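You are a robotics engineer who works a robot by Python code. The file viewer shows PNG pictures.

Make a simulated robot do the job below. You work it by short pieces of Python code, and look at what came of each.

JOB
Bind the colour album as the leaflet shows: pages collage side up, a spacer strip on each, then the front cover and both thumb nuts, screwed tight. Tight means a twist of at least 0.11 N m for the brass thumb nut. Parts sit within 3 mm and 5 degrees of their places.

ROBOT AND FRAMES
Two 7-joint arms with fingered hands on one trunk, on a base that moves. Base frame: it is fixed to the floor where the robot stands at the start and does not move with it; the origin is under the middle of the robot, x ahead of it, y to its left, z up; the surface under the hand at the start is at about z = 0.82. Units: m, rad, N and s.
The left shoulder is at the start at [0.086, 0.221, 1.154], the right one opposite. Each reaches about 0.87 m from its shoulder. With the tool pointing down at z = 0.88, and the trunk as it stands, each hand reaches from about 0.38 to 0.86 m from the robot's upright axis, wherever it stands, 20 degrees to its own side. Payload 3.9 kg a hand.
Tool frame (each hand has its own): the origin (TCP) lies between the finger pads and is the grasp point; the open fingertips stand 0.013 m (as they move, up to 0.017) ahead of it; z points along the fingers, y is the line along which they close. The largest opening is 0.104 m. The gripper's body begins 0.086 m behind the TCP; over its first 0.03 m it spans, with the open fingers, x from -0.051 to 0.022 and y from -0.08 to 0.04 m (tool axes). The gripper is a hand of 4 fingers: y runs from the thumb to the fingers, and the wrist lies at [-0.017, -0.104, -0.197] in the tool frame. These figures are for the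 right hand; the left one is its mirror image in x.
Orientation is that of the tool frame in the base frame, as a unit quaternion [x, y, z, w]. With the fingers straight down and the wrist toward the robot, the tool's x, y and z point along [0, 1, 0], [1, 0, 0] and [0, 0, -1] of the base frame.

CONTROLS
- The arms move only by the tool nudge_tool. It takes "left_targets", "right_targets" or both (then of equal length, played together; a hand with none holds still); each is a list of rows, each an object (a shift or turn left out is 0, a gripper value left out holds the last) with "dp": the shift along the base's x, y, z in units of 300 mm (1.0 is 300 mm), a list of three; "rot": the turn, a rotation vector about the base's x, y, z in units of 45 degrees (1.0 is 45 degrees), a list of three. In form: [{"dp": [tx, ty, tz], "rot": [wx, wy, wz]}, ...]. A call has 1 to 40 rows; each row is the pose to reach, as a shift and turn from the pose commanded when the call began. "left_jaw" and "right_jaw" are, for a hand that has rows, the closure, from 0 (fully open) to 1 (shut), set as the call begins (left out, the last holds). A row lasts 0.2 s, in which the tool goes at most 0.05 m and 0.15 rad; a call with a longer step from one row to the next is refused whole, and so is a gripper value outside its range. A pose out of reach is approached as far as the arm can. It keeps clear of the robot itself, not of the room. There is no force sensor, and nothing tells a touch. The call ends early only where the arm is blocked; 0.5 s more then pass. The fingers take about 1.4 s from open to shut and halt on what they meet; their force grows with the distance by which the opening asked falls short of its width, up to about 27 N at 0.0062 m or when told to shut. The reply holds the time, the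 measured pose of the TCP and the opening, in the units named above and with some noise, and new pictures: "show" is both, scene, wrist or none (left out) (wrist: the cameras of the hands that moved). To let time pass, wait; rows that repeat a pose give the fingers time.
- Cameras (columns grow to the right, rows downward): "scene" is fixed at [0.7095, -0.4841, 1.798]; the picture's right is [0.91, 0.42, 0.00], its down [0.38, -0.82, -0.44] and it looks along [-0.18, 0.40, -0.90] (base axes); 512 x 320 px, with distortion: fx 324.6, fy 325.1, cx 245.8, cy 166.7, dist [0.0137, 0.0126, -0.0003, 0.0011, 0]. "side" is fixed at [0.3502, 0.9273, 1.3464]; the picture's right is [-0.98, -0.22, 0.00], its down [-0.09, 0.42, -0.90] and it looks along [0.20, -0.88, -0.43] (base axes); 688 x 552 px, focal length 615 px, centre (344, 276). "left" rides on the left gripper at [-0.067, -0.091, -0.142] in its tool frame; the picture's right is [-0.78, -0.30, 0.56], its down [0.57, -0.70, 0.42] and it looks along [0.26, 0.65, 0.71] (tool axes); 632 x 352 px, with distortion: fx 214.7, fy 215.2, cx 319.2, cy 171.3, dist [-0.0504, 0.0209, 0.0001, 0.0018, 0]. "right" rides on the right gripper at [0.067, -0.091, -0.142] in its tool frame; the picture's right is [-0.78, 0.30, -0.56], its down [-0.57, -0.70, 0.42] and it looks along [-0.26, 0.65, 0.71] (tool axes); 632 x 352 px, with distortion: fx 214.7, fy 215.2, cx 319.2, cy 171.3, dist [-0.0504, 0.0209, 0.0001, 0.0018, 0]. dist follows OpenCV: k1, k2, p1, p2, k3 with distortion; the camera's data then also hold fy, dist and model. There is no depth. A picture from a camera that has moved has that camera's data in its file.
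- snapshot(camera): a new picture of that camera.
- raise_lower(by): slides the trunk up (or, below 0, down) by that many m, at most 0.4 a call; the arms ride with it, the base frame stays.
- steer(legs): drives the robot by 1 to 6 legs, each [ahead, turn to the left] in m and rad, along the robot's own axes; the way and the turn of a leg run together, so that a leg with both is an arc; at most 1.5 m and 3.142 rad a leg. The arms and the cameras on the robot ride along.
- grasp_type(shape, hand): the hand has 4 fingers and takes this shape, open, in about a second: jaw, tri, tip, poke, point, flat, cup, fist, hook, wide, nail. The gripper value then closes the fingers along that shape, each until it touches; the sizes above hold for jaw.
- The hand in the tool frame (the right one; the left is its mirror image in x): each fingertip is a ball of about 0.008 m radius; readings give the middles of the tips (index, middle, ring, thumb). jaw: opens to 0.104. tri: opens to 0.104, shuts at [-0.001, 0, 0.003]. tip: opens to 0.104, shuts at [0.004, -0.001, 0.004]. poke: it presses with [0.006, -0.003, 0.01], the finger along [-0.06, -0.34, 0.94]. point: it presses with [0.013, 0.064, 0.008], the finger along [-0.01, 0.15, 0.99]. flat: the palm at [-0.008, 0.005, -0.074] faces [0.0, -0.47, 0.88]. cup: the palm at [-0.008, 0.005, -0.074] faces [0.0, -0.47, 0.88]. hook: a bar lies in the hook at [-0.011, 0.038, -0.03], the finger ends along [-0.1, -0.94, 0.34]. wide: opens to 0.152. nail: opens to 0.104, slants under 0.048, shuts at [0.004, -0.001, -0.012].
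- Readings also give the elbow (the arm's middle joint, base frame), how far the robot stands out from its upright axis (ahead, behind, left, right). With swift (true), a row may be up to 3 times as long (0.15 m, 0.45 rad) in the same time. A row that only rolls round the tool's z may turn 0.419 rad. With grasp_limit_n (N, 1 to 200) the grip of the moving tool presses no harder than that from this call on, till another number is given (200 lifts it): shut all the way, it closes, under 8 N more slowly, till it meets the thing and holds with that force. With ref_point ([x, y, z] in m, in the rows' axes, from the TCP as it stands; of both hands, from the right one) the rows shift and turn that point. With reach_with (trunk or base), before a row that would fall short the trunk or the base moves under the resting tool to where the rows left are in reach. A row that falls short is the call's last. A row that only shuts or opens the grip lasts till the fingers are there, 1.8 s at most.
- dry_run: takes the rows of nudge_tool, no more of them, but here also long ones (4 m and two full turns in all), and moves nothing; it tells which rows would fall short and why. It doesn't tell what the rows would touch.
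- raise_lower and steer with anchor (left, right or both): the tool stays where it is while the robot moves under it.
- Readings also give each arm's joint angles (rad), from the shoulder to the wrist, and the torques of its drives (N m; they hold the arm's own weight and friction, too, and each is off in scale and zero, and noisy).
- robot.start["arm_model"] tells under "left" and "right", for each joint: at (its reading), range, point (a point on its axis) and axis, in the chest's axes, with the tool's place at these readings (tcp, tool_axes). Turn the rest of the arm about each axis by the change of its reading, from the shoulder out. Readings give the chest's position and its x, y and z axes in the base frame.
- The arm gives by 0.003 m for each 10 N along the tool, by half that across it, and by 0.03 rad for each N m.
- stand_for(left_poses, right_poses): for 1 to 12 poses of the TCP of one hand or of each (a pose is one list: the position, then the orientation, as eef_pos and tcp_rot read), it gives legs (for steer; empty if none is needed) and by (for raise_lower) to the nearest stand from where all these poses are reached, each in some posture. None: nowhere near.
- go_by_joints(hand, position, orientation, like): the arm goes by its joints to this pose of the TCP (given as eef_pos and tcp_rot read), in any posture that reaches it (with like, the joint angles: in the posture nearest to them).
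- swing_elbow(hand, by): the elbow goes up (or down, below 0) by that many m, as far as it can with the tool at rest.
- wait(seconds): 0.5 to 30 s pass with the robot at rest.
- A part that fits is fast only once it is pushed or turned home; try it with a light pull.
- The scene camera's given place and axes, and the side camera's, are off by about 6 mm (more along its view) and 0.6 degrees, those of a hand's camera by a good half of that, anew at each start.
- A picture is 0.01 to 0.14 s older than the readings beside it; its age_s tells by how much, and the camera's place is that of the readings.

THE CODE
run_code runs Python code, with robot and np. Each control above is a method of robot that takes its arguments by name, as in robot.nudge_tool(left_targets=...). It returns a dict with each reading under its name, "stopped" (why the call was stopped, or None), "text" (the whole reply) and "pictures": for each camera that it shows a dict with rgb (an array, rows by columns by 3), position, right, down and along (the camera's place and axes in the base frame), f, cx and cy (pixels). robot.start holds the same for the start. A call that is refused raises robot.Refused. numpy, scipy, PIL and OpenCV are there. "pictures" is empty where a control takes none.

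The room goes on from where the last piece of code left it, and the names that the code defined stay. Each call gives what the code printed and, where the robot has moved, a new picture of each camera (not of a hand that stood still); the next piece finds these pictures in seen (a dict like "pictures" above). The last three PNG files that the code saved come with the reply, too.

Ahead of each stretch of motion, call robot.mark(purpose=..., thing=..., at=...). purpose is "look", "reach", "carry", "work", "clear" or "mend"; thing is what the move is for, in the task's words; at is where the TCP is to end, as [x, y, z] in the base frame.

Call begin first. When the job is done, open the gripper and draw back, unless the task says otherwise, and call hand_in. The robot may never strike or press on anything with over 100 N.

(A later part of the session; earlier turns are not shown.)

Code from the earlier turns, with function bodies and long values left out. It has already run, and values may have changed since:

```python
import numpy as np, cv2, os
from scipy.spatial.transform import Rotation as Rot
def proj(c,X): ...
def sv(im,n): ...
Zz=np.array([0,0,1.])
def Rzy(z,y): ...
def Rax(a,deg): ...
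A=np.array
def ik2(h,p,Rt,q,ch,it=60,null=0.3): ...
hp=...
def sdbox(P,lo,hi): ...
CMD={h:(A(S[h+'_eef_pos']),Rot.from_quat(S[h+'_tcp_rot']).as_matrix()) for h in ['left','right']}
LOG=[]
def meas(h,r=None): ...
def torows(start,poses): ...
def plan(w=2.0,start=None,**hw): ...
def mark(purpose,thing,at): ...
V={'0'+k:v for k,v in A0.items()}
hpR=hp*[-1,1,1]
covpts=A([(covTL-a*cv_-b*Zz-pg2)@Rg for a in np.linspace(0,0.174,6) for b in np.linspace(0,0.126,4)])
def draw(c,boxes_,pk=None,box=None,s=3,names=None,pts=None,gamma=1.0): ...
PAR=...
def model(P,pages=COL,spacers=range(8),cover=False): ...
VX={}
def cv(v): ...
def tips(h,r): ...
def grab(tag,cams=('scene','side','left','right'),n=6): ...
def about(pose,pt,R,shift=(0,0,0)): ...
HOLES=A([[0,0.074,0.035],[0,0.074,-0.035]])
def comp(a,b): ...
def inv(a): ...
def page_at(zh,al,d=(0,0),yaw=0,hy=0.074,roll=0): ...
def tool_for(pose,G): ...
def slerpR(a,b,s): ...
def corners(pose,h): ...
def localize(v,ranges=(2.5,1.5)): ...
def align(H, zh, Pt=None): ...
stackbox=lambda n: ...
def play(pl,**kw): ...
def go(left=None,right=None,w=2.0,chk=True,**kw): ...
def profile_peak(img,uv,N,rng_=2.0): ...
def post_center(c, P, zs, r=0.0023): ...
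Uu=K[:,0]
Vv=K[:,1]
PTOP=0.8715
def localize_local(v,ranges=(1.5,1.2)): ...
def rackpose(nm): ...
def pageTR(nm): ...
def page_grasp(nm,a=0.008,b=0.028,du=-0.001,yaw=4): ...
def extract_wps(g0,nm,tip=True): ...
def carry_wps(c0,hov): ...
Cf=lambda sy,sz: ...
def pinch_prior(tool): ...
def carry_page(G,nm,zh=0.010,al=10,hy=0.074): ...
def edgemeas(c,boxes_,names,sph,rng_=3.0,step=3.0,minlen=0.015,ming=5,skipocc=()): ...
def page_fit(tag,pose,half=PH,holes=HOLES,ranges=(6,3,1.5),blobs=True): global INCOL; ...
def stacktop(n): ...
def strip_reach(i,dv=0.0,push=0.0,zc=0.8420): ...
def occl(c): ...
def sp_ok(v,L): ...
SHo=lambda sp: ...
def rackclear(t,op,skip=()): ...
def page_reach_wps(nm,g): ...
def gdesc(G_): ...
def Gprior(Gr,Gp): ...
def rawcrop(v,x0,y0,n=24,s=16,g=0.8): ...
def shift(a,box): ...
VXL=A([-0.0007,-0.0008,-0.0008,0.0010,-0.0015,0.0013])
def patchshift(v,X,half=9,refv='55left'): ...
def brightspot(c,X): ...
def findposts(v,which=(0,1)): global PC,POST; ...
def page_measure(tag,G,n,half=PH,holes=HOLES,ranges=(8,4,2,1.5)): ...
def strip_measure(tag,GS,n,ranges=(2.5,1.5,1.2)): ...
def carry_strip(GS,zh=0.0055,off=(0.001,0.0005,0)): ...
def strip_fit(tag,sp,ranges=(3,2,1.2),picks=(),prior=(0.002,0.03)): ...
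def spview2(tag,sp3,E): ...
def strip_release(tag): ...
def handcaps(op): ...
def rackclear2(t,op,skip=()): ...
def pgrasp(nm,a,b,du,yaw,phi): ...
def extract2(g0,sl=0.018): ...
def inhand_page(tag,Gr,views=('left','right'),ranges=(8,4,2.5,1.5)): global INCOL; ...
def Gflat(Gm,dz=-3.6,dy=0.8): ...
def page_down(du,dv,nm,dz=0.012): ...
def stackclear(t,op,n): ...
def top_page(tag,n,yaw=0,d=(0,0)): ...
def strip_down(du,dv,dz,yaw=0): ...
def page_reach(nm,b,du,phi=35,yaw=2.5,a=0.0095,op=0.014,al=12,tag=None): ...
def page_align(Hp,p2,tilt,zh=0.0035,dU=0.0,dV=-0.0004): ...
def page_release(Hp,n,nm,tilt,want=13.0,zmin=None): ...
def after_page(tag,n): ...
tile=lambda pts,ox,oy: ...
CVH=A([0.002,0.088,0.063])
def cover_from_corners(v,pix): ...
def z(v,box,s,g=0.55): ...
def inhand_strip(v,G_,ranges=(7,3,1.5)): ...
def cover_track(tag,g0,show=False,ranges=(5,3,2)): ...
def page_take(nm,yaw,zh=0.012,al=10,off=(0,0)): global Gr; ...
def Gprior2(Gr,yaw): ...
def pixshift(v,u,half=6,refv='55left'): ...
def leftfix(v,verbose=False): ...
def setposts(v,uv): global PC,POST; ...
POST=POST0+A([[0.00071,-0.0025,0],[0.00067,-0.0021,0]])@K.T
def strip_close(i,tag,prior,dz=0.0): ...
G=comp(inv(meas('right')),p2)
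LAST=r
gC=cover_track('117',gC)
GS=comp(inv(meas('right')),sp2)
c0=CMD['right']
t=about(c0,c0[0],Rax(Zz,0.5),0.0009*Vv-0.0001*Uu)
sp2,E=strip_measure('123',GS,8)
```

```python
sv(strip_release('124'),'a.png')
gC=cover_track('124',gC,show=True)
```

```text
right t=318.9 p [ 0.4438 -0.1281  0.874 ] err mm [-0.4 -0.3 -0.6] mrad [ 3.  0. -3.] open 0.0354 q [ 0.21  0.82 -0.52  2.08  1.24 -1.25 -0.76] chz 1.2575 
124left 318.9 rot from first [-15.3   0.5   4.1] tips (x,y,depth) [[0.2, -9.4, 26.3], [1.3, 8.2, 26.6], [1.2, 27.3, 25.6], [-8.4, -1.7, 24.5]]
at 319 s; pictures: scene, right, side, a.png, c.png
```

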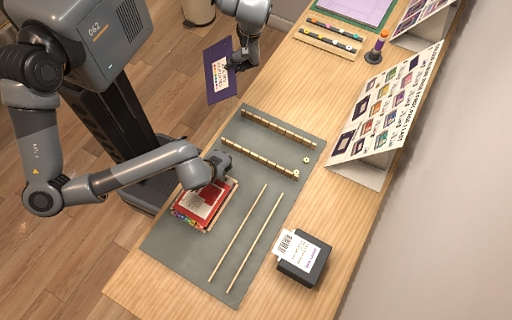

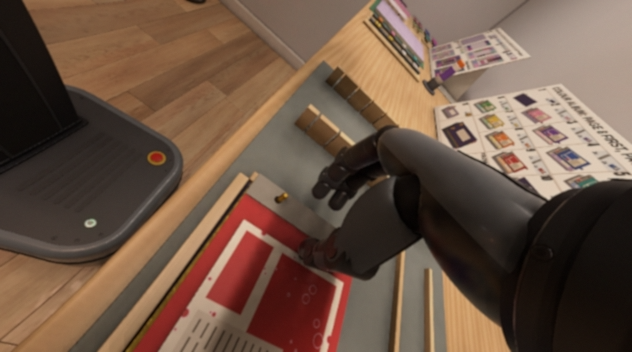

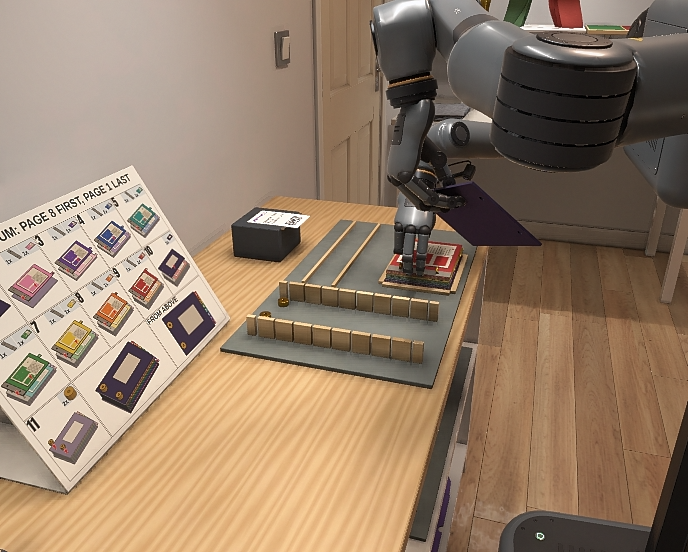

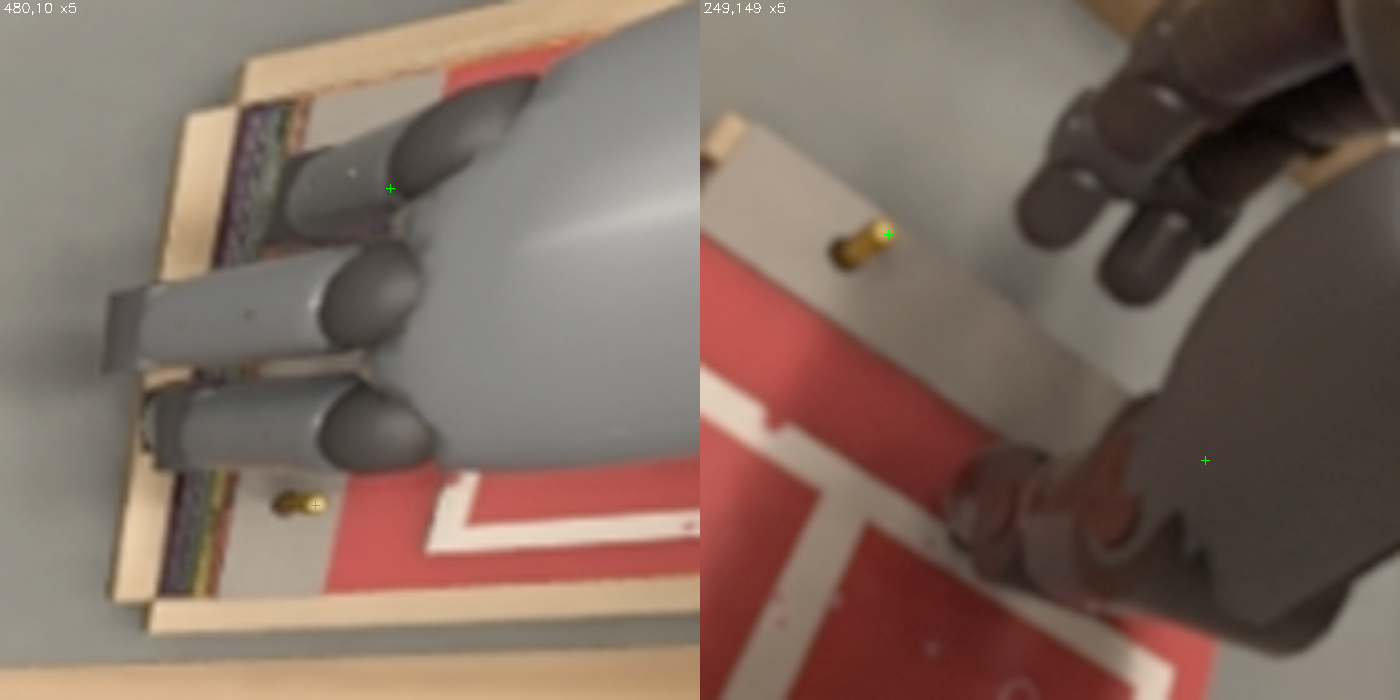

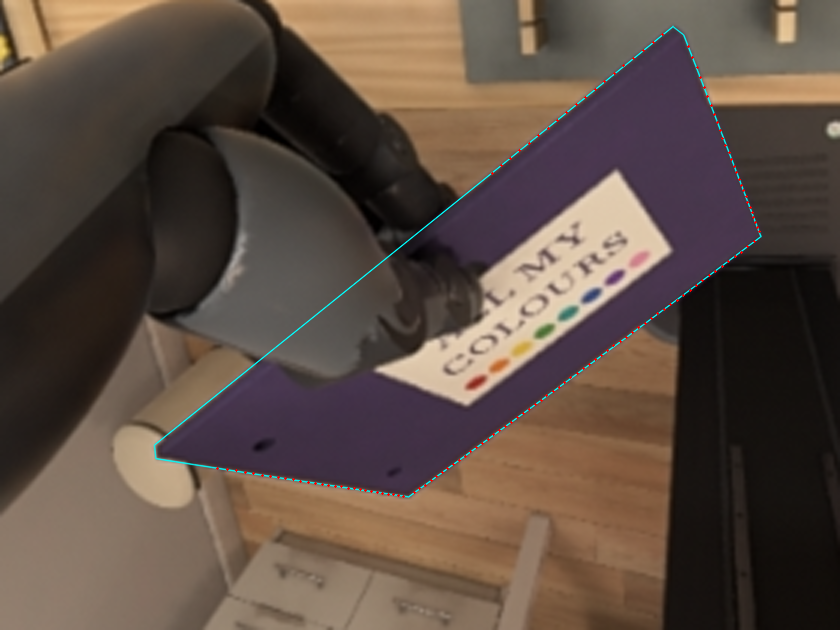

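```python
grab('125',('left','side','scene'),8); VX['125left']=VXL.copy()
T=tips('left',LAST); pc=comp(meas('left'),gC)
ims=[draw(cv('125left'),{'c':(*pc,CVH)},None,box=(280,160,360,240),s=8,pts=T,gamma=0.6),
     draw(cv('125side'),{'c':(*pc,CVH)},None,box=(405,160,485,240),s=8,pts=T,gamma=0.6),
     draw(cv('125scene'),{'c':(*pc,CVH)},None,box=(195,30,275,110),s=8,pts=T,gamma=0.6)]
sv(np.hstack(ims),'a.png')
print(gC,pc)
print({k:round(v,4) for k,v in PAR.items()})
for r in LOG[:8]: print(r['t'],r['left_eef_pos'],r['left_tcp_rot'],r['left_opening'],r['left_joint angles'],r['chest position'],r['left_fingertips'])
```

```text
(array([0.0045, 0.003 , 0.0403]), array([[ 0.1313,  0.989 , -0.0681],
       [ 0.9913, -0.1311,  0.0085],
       [-0.0006, -0.0686, -0.9976]])) (array([0.3536, 0.1066, 1.0547]), array([[ 0.4762, -0.4735,  0.7409],
       [ 0.5788,  0.8031,  0.1412],
       [-0.6619,  0.3617,  0.6566]]))
{'zm': np.float64(0.8279), 'mx': np.float64(0.5277), 'my': np.float64(-0.1351), 'mt': np.float64(-0.0923), 'mw': np.float64(0.3383), 'ml': np.float64(0.6189), 'jx': np.float64(0.4364), 'jy': np.float64(-0.2019), 'jt': np.float64(-0.0913), 'jw': np.float64(0.1281), 'jl': np.float64(0.1781), 'rw': np.float64(0.0094), 'rh': np.float64(0.0059), 'px': np.float64(0.4174), 'py': np.float64(0.0758), 'pt': np.float64(-0.0912), 'pitch': np.float64(0.032), 'pw': np.float64(0.169), 'ph': np.float64(0.1179), 'pth': np.float64(0.0011), 'sz': np.float64(0.8385), 'sl': np.float64(0.12), 'sw': np.float64(0.022), 'st': 0.002, 'sx0': np.float64(0.6269), 'sy0': np.float64(-0.1022), 'sa0': np.float64(-0.0919), 'sx1': np.float64(0.622), 'sy1': np.float64(-0.1486), 'sa1': np.float64(-0.0926), 'sx2': np.float64(0.6194), 'sy2': np.float64(-0.1972), 'sa2': np.float64(-0.0925), 'sx3': np.float64(0.613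), 'sy3': np.float64(-0.2325), 'sa3': np.float64(-0.091), 'sx4': np.float64(0.6095), 'sy4': np.float64(-0.2754), 'sa4': np.float64(-0.0923), 'sx5': np.float64(0.6051), 'sy5': np.float64(-0.3209), 'sa5': np.float64(-0.0934), 'sx6': np.float64(0.6006), 'sy6': np.float64(-0.3664), 'sa6': np.float64(-0.0922), 'sx7': np.float64(0.5984), 'sy7': np.float64(-0.4087), 'sa7': np.float64(-0.0905)}
5.9 [0.5166, -0.2656, 0.9853] [0.715, 0.677, -0.126, 0.118] 0.0448 [0.925, -0.028, -1.222, 1.365, 0.229, -1.22, 1.616] [-0.0007, -0.0015, 1.3075] [[-0.0102, 0.0294, 0.0042], [0.0106, 0.0299, 0.0038], [0.032, 0.0311, 0.0001], [-0.0001, -0.0311, 0.0028]]
7.3 [0.518, -0.2856, 0.9311] [0.715, 0.677, -0.126, 0.118] 0.0277 [1.07, -0.056, -1.463, 1.183, 0.344, -1.033, 1.831] [0.0011, 0.0002, 1.3074] [[-0.0089, 0.0224, 0.0046], [0.0112, 0.0218, 0.0033], [0.0308, 0.022, -0.0001], [0.0001, -0.0234, 0.0027]]
9.1 [0.5181, -0.2854, 0.9308] [0.715, 0.677, -0.126, 0.118] 0.0 [1.07, -0.054, -1.463, 1.183, 0.342, -1.033, 1.829] [0.0012, 0.0002, 1.3073] [[-0.0076, 0.007, 0.004], [0.0104, 0.0074, 0.003], [0.0299, 0.0052, -0.0002], [0.0003, -0.0078, 0.0035]]
14.0 [0.3825, 0.1095, 1.0842] [0.434, 0.809, -0.275, -0.286] 0.0 [1.11, 1.1, -1.042, 2.241, 1.703, -1.792, 1.88] [0.0009, 0.0005, 1.3072] [[-0.0071, 0.0062, 0.0043], [0.0109, 0.0062, 0.0026], [0.0299, 0.0052, -0.0002], [0.0003, -0.0078, 0.0035]]
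15.6 [0.383, 0.1095, 1.0839] [0.434, 0.808, -0.276, -0.286] 0.0 [1.11, 1.1, -1.042, 2.239, 1.702, -1.792, 1.878] [0.0012, 0.0004, 1.3072] [[-0.0071, 0.0062, 0.0043], [0.0109, 0.0062, 0.0026], [0.0299, 0.0052, -0.0002], [0.0003, -0.0078, 0.0035]]
16.5 [0.3839, 0.1104, 1.0828] [0.433, 0.809, -0.276, -0.285] 0.0 [1.11, 1.1, -1.042, 2.239, 1.702, -1.792, 1.878] [0.0013, 0.0007, 1.3072] [[-0.0071, 0.0062, 0.0043], [0.0109, 0.0062, 0.0026], [0.0299, 0.0052, -0.0002], [0.0003, -0.0078, 0.0035]]
18.9 [0.3838, 0.1101, 1.0829] [0.435, 0.808, -0.275, -0.286] 0.0 [1.11, 1.1, -1.042, 2.239, 1.702, -1.792, 1.878] [0.0011, 0.0004, 1.3072] [[-0.0064, 0.0073, 0.0039], [0.0109, 0.0062, 0.0026], [0.0299, 0.0052, -0.0002], [0.0002, -0.0082, 0.0022]]
23.1 [0.3838, 0.1102, 1.0829] [0.434, 0.809, -0.274, -0.286] 0.0 [1.105, 1.098, -1.047, 2.239, 1.693, -1.787, 1.876] [0.0012, 0.0006, 1.3112] [[-0.0064, 0.0073, 0.0039], [0.0109, 0.0062, 0.0026], [0.0299, 0.0052, -0.0002], [-0.0006, -0.0074, 0.003]]
at 319 s; pictures: a.png
```

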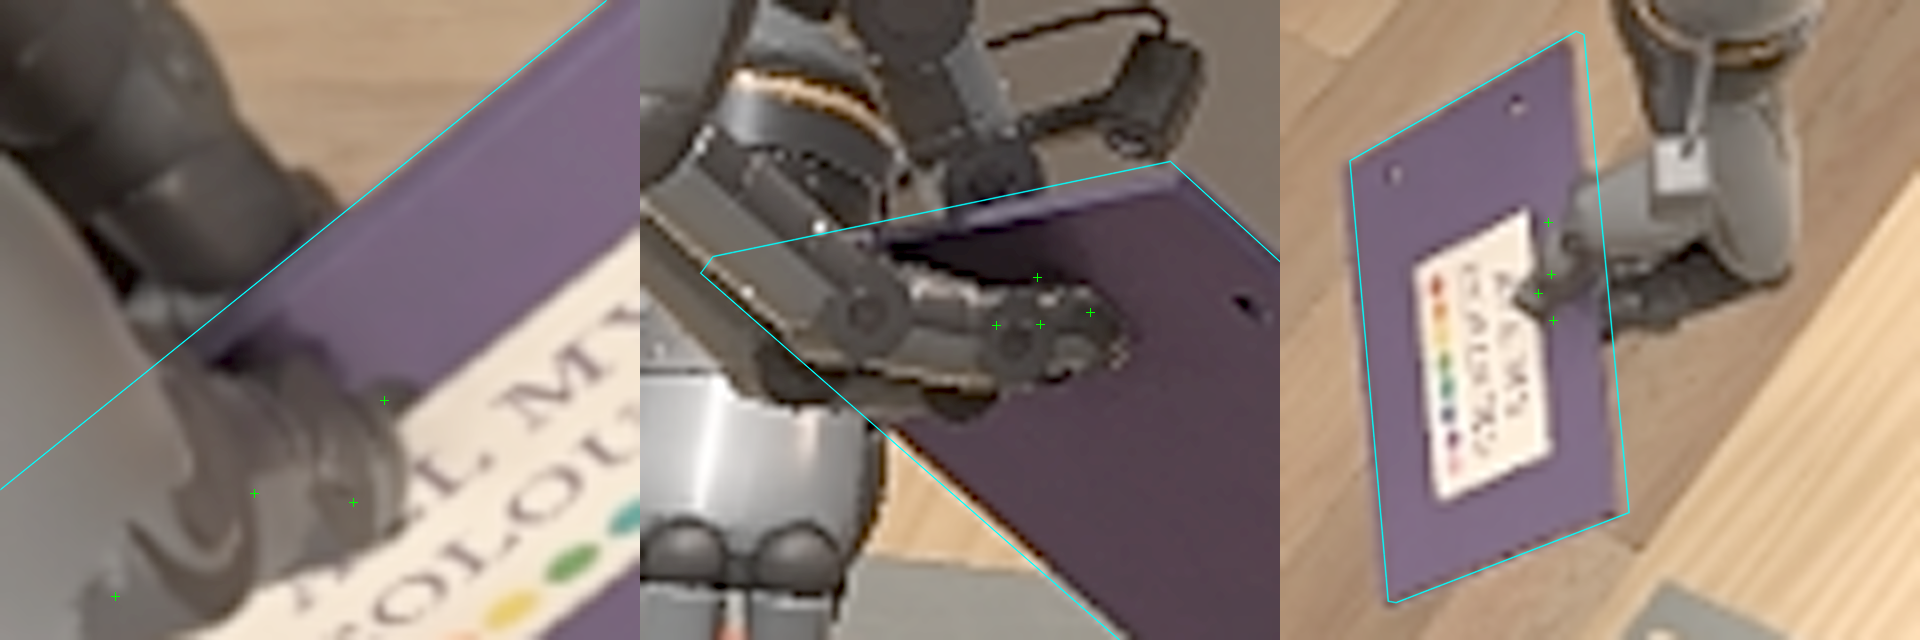

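```python
th=np.linspace(0,2*np.pi,13)[:-1]
def circ(pose,c,r,x): return pose[0]+np.c_[np.full(12,x),c[1]+r*np.cos(th),c[2]+r*np.sin(th)]@pose[1].T
def zoomc(c,P,half,s,pts,gamma=0.6):
    u=proj(c,P)[0]; x0,y0=int(u[0]-half),int(u[1]-half)
    im=c['rgb'][y0:y0+2*half,x0:x0+2*half].astype(np.float32)/255
    im=(np.clip(im,0,1)**gamma*255).astype(np.uint8); im=cv2.resize(im,None,fx=s,fy=s,interpolation=cv2.INTER_CUBIC).copy()
    if pts is not None:
        for q in proj(c,pts): cv2.circle(im,(int(round((q[0]-x0+0.5)*s)),int(round((q[1]-y0+0.5)*s))),2,(0,255,0),-1)
    return im
ims=[zoomc(cv('125left'),pc[0]+pc[1]@h,12,25,circ(pc,h,0.003,-0.002),0.5) for h in HOLES]
ims.append(zoomc(cv('124right'),POST[1]-0.004*Zz,12,25,np.r_[[POST[1]+0.0025*A([np.cos(a),np.sin(a),0]) for a in th]],0.7))
sv(np.hstack(ims),'a.png')
print(G)
print(np.degrees(Rot.from_matrix(comp(inv(pgrasp('red',0.0095,0.06,-0.001,2.5,35)),rackpose('red'))[1].T@G[1]).as_rotvec()))
def cgrasp(pose,a,b,yaw,phi,du=0.0):
    # right tool pose on the tab-side edge of the cover at `pose`
    f=np.radians(phi); Rl=Rax(Zz,-yaw)@Rzy(A([0,np.cos(f),-np.sin(f)]),A([1.,0,0]))
    return comp(pose,(A([du,-CVH[1]+a,CVH[2]-b]),Rl))
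I=(np.zeros(3),np.eye(3))
for a in (0.010,0.014,0.018):
  for b in (0.063,0.075,0.09):
    Gc=inv(cgrasp(I,a,b,2.0,35,0.001))
    print(a,b,[(al,[stackclear(tool_for(page_at(PTOP-d,al),Gc),op,8) for d,op in ((0.002,0.003),(0.005,0.003),(0.005,0.013))]) for al in (10,12,14)])
```

```text
(array([ 0.0431, -0.0055,  0.0616]), array([[ 0.015 ,  0.528 ,  0.8491],
       [ 0.9995, -0.0308,  0.0015],
       [ 0.0269,  0.8487, -0.5282]]))
[-3.1086  0.2034 -0.7366]
0.01 0.063 [(10, [7.5, 4.9, 1.1]), (12, [12.4, 9.8, 6.3]), (14, [17.3, 14.8, 11.4])]
0.01 0.075 [(10, [7.5, 4.9, 1.1]), (12, [12.4, 9.8, 6.3]), (14, [17.3, 14.8, 11.4])]
0.01 0.09 [(10, [7.5, 4.9, 1.1]), (12, [12.4, 9.8, 6.3]), (14, [17.3, 14.8, 11.4])]
0.014 0.063 [(10, [4.9, 2.2, -1.1]), (12, [9.6, 7.2, 3.7]), (14, [14.7, 12.0, 8.8])]
0.014 0.075 [(10, [4.9, 2.2, -1.1]), (12, [9.6, 7.2, 3.7]), (14, [14.7, 12.0, 8.8])]
0.014 0.09 [(10, [4.9, 2.2, -1.1]), (12, [9.6, 7.2, 3.7]), (14, [14.7, 12.0, 8.8])]
0.018 0.063 [(10, [2.0, -0.3, -3.8]), (12, [7.1, 4.4, 1.4]), (14, [11.9, 9.3, 6.2])]
0.018 0.075 [(10, [2.0, -0.3, -3.8]), (12, [7.1, 4.4, 1.4]), (14, [11.9, 9.3, 6.2])]
0.018 0.09 [(10, [2.0, -0.3, -3.8]), (12, [7.1, 4.4, 1.4]), (14, [11.9, 9.3, 6.2])]
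at 319 s; pictures: a.png
```

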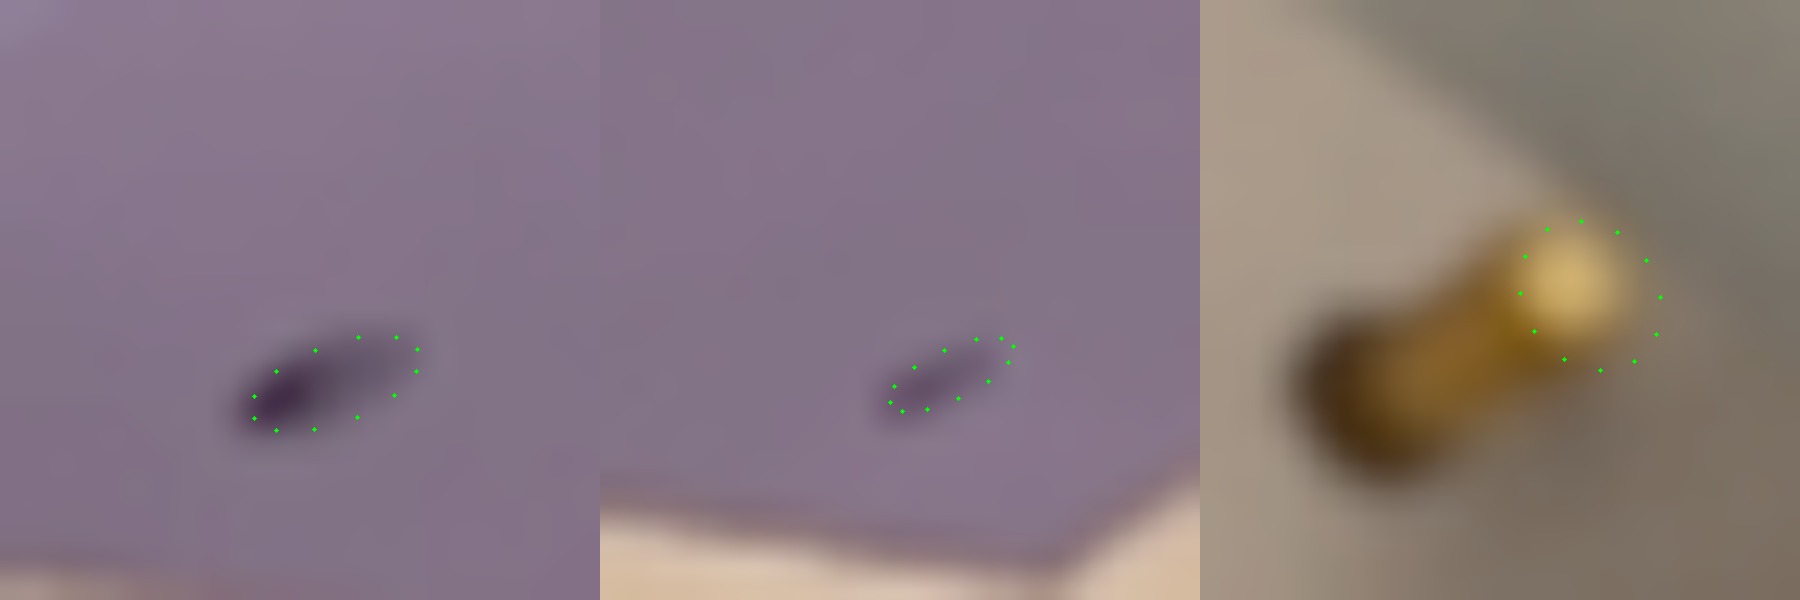

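```python
ch=A(LAST['chest position']); ql=A(LAST['left_joint angles'])
gCx=(gC[0]-0.0035*gC[1][:,0],gC[1])   # fingertips are symmetric about the mid-plane
print((A(LAST['left_fingertips'])-gCx[0])@gCx[1]*1e3)
for d,yw in (((0.10,-0.03,-0.08),0),((0.10,-0.05,-0.08),-10),((0.10,-0.06,-0.07),-20),((0.11,-0.07,-0.07),-30)):
    L=about(CMD['left'],pc[0],Rax(Zz,yw),d); pcv=comp(L,gCx); g=cgrasp(pcv,0.014,0.063,2.0,35)
    print(d,yw,'cover',pcv[0],'zmin',corners(pcv,CVH)[:,2].min().round(3),'g',g[0],g[1][:,2])
    print('  left',[np.round(x,2) for x in ik2('left',*L,ql,ch)[:3]])
    print('  right',[np.round(x,2) for x in ik2('right',*g,[0.24,0.9,-0.38,1.7,1.3,-1.5,1.0],ch)[:3]],'hand zmin',((g[0]+handcaps(0.03)[:,:3]@g[1].T)[:,2]-handcaps(0.03)[:,3]).min().round(3))
    a=L[0]+hp@L[1].T; b=g[0]+hpR@g[1].T; print('  hands',np.linalg.norm(a[:,None]-b[None],axis=2).min().round(3))
print(hp.round(3).tolist())
```

```text
[[ 3.7012 -9.3789 36.713 ]
 [ 4.8237  8.2465 36.4026]
 [ 4.7168 27.3382 37.3954]
 [-4.8878 -1.7453 38.4983]]
(0.1, -0.03, -0.08) 0 cover [0.4545 0.0752 0.9758] zmin 0.901 g [0.49   0.0159 0.9493] [-0.8014  0.589  -0.1043]
  left [array([ 1.54,  0.89, -1.54,  1.77,  1.83, -1.52,  1.65]), np.float64(0.0), np.float64(0.49)]
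  right [array([ 0.66,  0.51, -0.63,  1.38,  1.83, -1.43,  0.75]), np.float64(0.0), np.float64(0.58)] hand zmin 0.898
  hands 0.029
(0.1, -0.05, -0.08) -10 cover [0.4543 0.0551 0.9758] zmin 0.901 g [ 0.4789 -0.0095  0.9493] [-0.6869  0.7192 -0.1043]
  left [array([ 1.58,  0.78, -1.57,  1.71,  1.83, -1.52,  1.53]), np.float64(0.0), np.float64(0.49)]
  right [array([ 0.46,  0.58, -0.51,  1.62,  1.73, -1.34,  0.89]), np.float64(0.0), np.float64(0.67)] hand zmin 0.898
  hands 0.029
(0.1, -0.06, -0.07) -20 cover [0.454  0.045  0.9858] zmin 0.911 g [ 0.467  -0.0229  0.9593] [-0.5516  0.8275 -0.1043]
  left [array([ 1.64,  0.72, -1.6 ,  1.68,  1.84, -1.52,  1.39]), np.float64(0.0), np.float64(0.48)]
  right [array([ 0.27,  0.62, -0.41,  1.84,  1.61, -1.24,  1.05]), np.float64(0.0), np.float64(0.67)] hand zmin 0.908
  hands 0.029
(0.11, -0.07, -0.07) -30 cover [0.4637 0.0349 0.9858] zmin 0.911 g [ 0.4648 -0.0342  0.9593] [-0.3995  0.9108 -0.1043]
  left [array([ 1.67,  0.63, -1.62,  1.61,  1.82, -1.53,  1.23]), np.float64(0.0), np.float64(0.48)]
  right [array([ 0.12,  0.62, -0.35,  1.98,  1.48, -1.14,  1.17]), np.float64(0.0), np.float64(0.53)] hand zmin 0.908
  hands 0.029
[[-0.025, 0.02, 0.01], [-0.025, -0.02, 0.01], [-0.025, 0.045, -0.05], [-0.025, 0.045, -0.09], [-0.025, -0.08, -0.1], [-0.025, -0.02, -0.17], [-0.025, -0.06, -0.23], [-0.025, -0.15, -0.2], [0.05, 0.02, 0.01], [0.05, -0.02, 0.01], [0.05, 0.045, -0.05], [0.05, 0.045, -0.09], [0.05, -0.08, -0.1], [0.05, -0.02, -0.17], [0.05, -0.06, -0.23], [0.05, -0.15, -0.2], [-0.085, -0.091, -0.142], [-0.067, -0.11, -0.16]]
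at 319 s; pictures: none, as the robot has not moved
```

```python
L=about(CMD['left'],pc[0],Rax(Zz,-20),(0.10,-0.06,-0.07)); dL=meas('left')[0]-CMD['left'][0]
pcv=comp((L[0]+0.5*dL,L[1]),gCx); g=cgrasp(pcv,0.015,0.063,2.0,35); yc=pcv[1][:,1]; c0=CMD['right']
Rw=[(c0[0]+0.03*Zz,c0[1],0.02),(g[0]-0.075*yc+0.022*Zz,slerpR(c0[1],g[1],0.85)),(g[0]-0.035*yc,g[1],0.025),(*g,0.012)]
pl=plan(right=Rw); n=len(pl['right']); plL=plan(left=[(*L,0.014,0.05)])['left']; print(n,len(plL))
pl['left']=plL+[plL[-1]]*(n-len(plL))
def capsw(t,op): s=handcaps(op); return t[0]+s[:,:3]@t[1].T,s[:,3]
for tl,tr in zip(pl['left'],pl['right']):
    P,r_=capsw(tr,0.035); cp=comp(tl,gCx)
    print('cover %.1f'%((sdbox((P-cp[0])@cp[1],-CVH,CVH)-r_).min()*1e3),'zmin %.3f'%(P[:,2]-r_).min(),'post %.1f'%(min((np.linalg.norm(P-p_,axis=1)-r_).min() for p_ in POST)*1e3),'hands %.3f'%np.linalg.norm((tl[0]+hp@tl[1].T)[:,None]-(tr[0]+hpR@tr[1].T)[None],axis=2).min())
print(robot.dry_run(left_targets=torows(CMD['left'],pl['left']),right_targets=torows(CMD['right'],pl['right']))['text'])
```

```text
22 13
cover 132.9 zmin 0.868 post 29.3 hands 0.195
cover 122.9 zmin 0.881 post 32.9 hands 0.182
cover 112.2 zmin 0.893 post 38.6 hands 0.166
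cover 104.1 zmin 0.897 post 40.9 hands 0.155
cover 96.9 zmin 0.899 post 42.7 hands 0.147
cover 89.8 zmin 0.902 post 44.7 hands 0.142
cover 82.6 zmin 0.904 post 47.0 hands 0.136
cover 74.5 zmin 0.906 post 49.4 hands 0.128
cover 66.2 zmin 0.909 post 51.9 hands 0.121
cover 58.2 zmin 0.911 post 54.6 hands 0.115
cover 49.0 zmin 0.913 post 57.3 hands 0.110
cover 41.4 zmin 0.915 post 60.1 hands 0.102
cover 37.1 zmin 0.917 post 62.6 hands 0.095
cover 35.5 zmin 0.916 post 60.8 hands 0.091
cover 33.8 zmin 0.915 post 58.6 hands 0.087
cover 29.0 zmin 0.911 post 53.4 hands 0.080
cover 21.8 zmin 0.905 post 47.7 hands 0.070
cover 16.6 zmin 0.900 post 44.1 hands 0.060
cover 14.5 zmin 0.901 post 45.1 hands 0.049
cover 14.1 zmin 0.905 post 50.9 hands 0.038
cover 14.1 zmin 0.908 post 56.2 hands 0.031
cover 14.1 zmin 0.909 post 58.4 hands 0.028
every row is in reach
left fingertips at the last pose, as now bent (base frame): [[0.483, 0.034, 1.005], [0.481, 0.051, 1.011], [0.478, 0.067, 1.018], [0.478, 0.037, 1.015]]
right fingertips at the last pose, as now bent (base frame): [[0.485, -0.006, 0.948], [0.474, -0.015, 0.933], [0.475, -0.083, 0.948], [0.446, -0.03, 0.977]]
at 319 s; pictures: scene, side
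```

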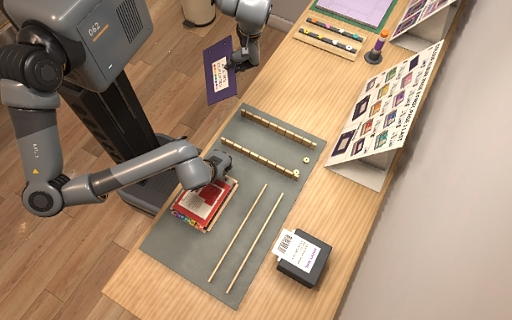

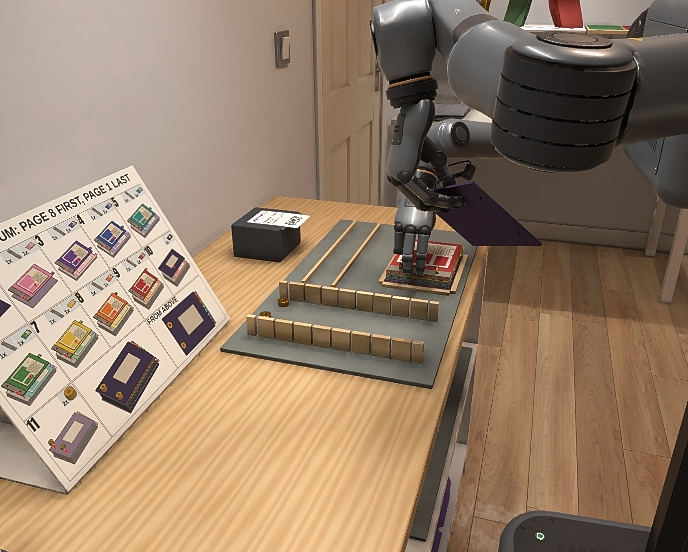

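```python
Rw=[(c0[0]+0.03*Zz,c0[1],0.02),(g[0]-0.075*yc+0.022*Zz,slerpR(c0[1],g[1],0.85)),(g[0]-0.035*yc,g[1],0.025),(g[0]-0.012*yc,g[1],0.012)]
pl=plan(right=Rw); n=len(pl['right']); pl['left']=plL+[plL[-1]]*(n-len(plL))
mark('reach','front cover',g[0])
play(pl)
grab('126',('left','right','side','scene'),4)
gC=cover_track('126',gC); VX['126left']=VXL.copy()
pcv=comp(meas('left'),gC); T=np.r_[tips('right',LAST)]
sv(np.hstack([draw(cv('126left'),{'c':(*pcv,CVH)},None,box=(220,90,500,330),s=3,pts=T,gamma=0.7),draw(cv('126right'),{'c':(*pcv,CVH)},None,box=(120,90,400,330),s=3,pts=T,gamma=0.7)]),'a.png')
```

```text
right t=323.5 p [ 0.4675 -0.0349  0.9547] err mm [-0.3 -1.5 -1.2] mrad [ 2. -0.  3.] open 0.0354 q [ 0.26  0.6  -0.38  1.83  1.61 -1.28  1.02] chz 1.2576 
left t=323.5 p [0.4826 0.0389 1.0119] err mm [-1.7 -0.2 -0.1] mrad [-1. -1.  3.] open 0.0 q [ 1.35  0.69 -1.26  1.7   1.6  -1.77  1.43] chz 1.2576 
126left 323.5 rot from first [-15.5   0.3   4. ] tips (x,y,depth) [[1.3, -9.0, 24.7], [2.6, 9.5, 25.7], [2.3, 27.7, 23.9], [-6.1, -0.2, 23.4]]
at 324 s; pictures: scene, right, left, side, a.png
```

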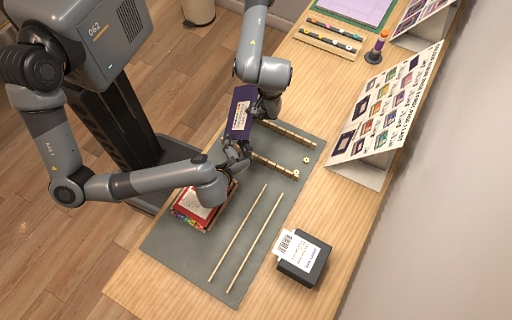

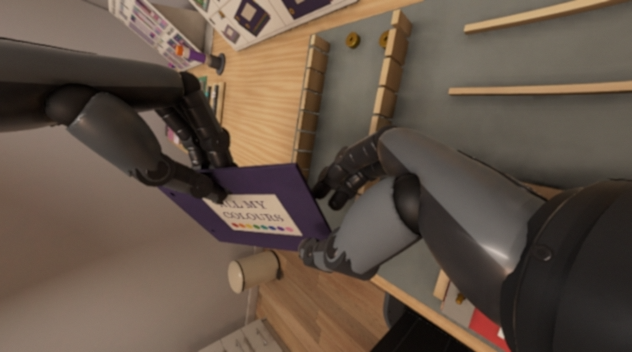

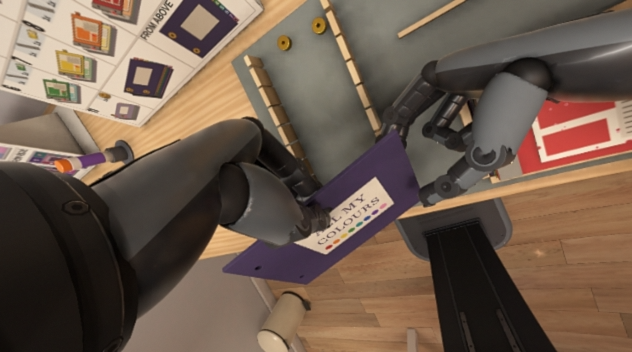

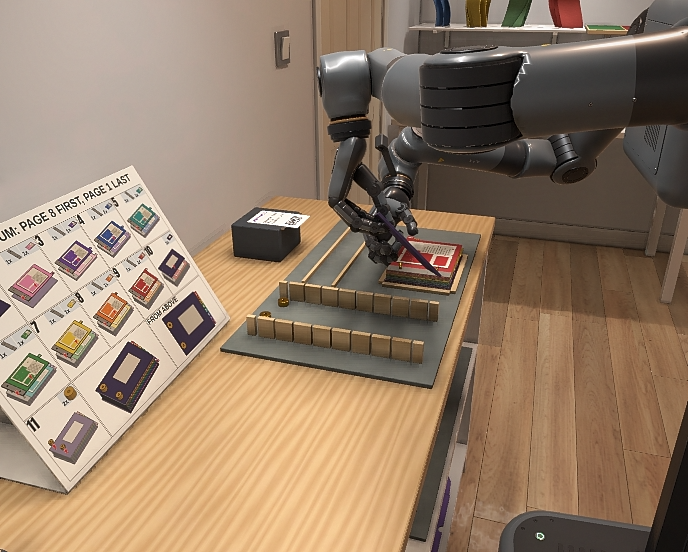

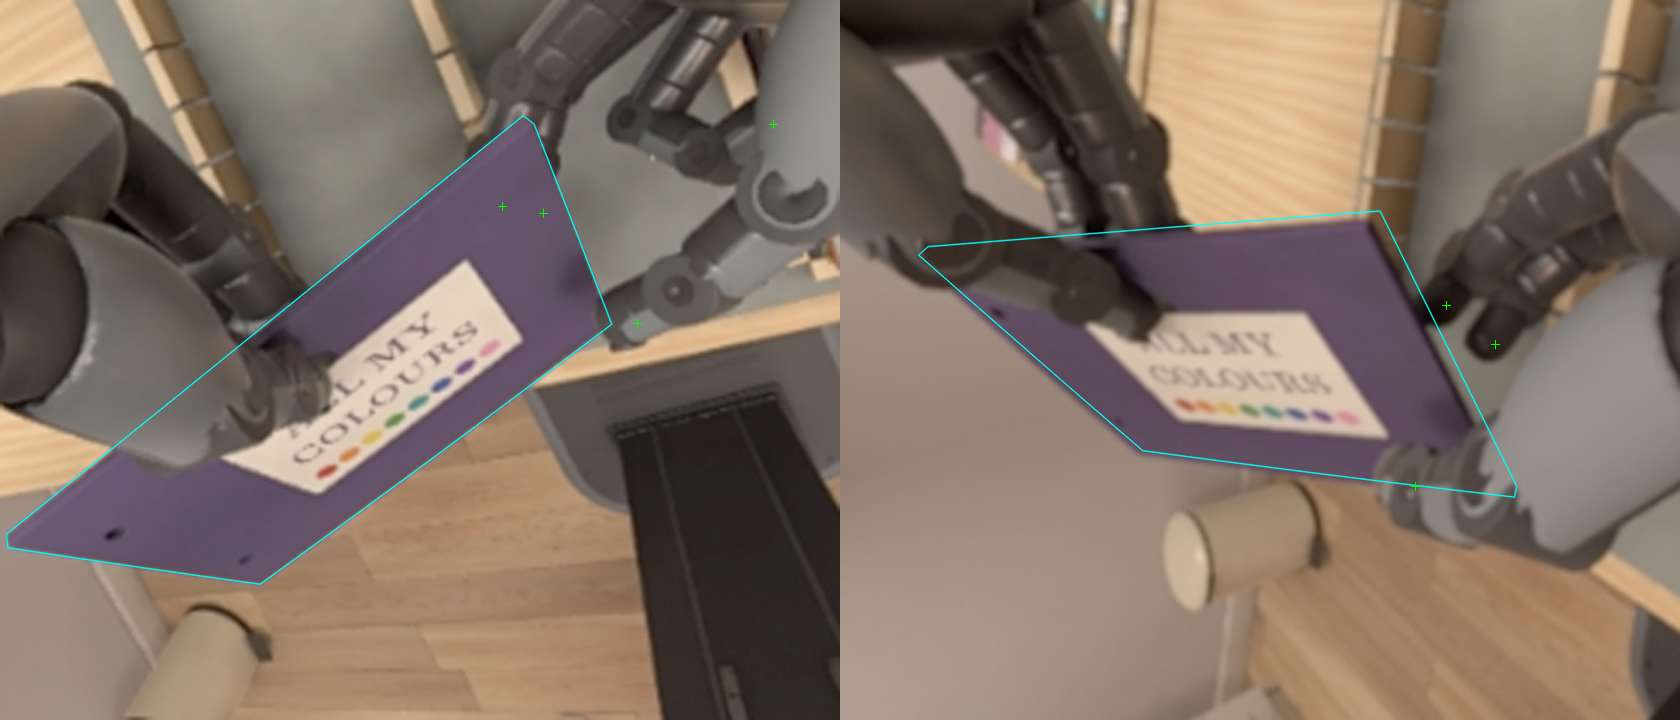

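```python
covpts_old=covpts.copy()
gr=np.array([[0,y,z] for y in np.linspace(-0.08,0.08,6) for z in np.linspace(-0.055,0.055,4)]); covpts=gC[0]+gr@gC[1].T
for c in ('left','right'):
    V['126'+c]['occ']={'stack':stackbox(8),'obj':(*pcv,CVH+0.006)}; VX.pop('126'+c,None); print(c,localize('126'+c)*1e3)
B=model(PAR,[],[])
sv(np.vstack([draw(cv('126left'),B,None,box=(0,0,632,352),s=2),draw(cv('126right'),B,None,box=(0,0,632,352),s=2)]),'a.png')
def zz(v,box,s,gamma=0.6):
    im=V[v]['rgb'][box[1]:box[3],box[0]:box[2]].astype(np.float32)/255
    return cv2.resize((np.clip(im,0,1)**gamma*255).astype(np.uint8),None,fx=s,fy=s,interpolation=cv2.INTER_CUBIC)
sv(zz('126left',(210,120,440,300),7),'b.png'); sv(zz('126right',(150,150,350,260),8),'c.png')
```

```text
left [-0.2962  0.284  -0.2109 -0.3121 -0.546   0.0131]
right [ 0.3668  0.0529  0.0478 -0.1471  0.8615  0.159 ]
at 324 s; pictures: a.png, b.png, c.png
```

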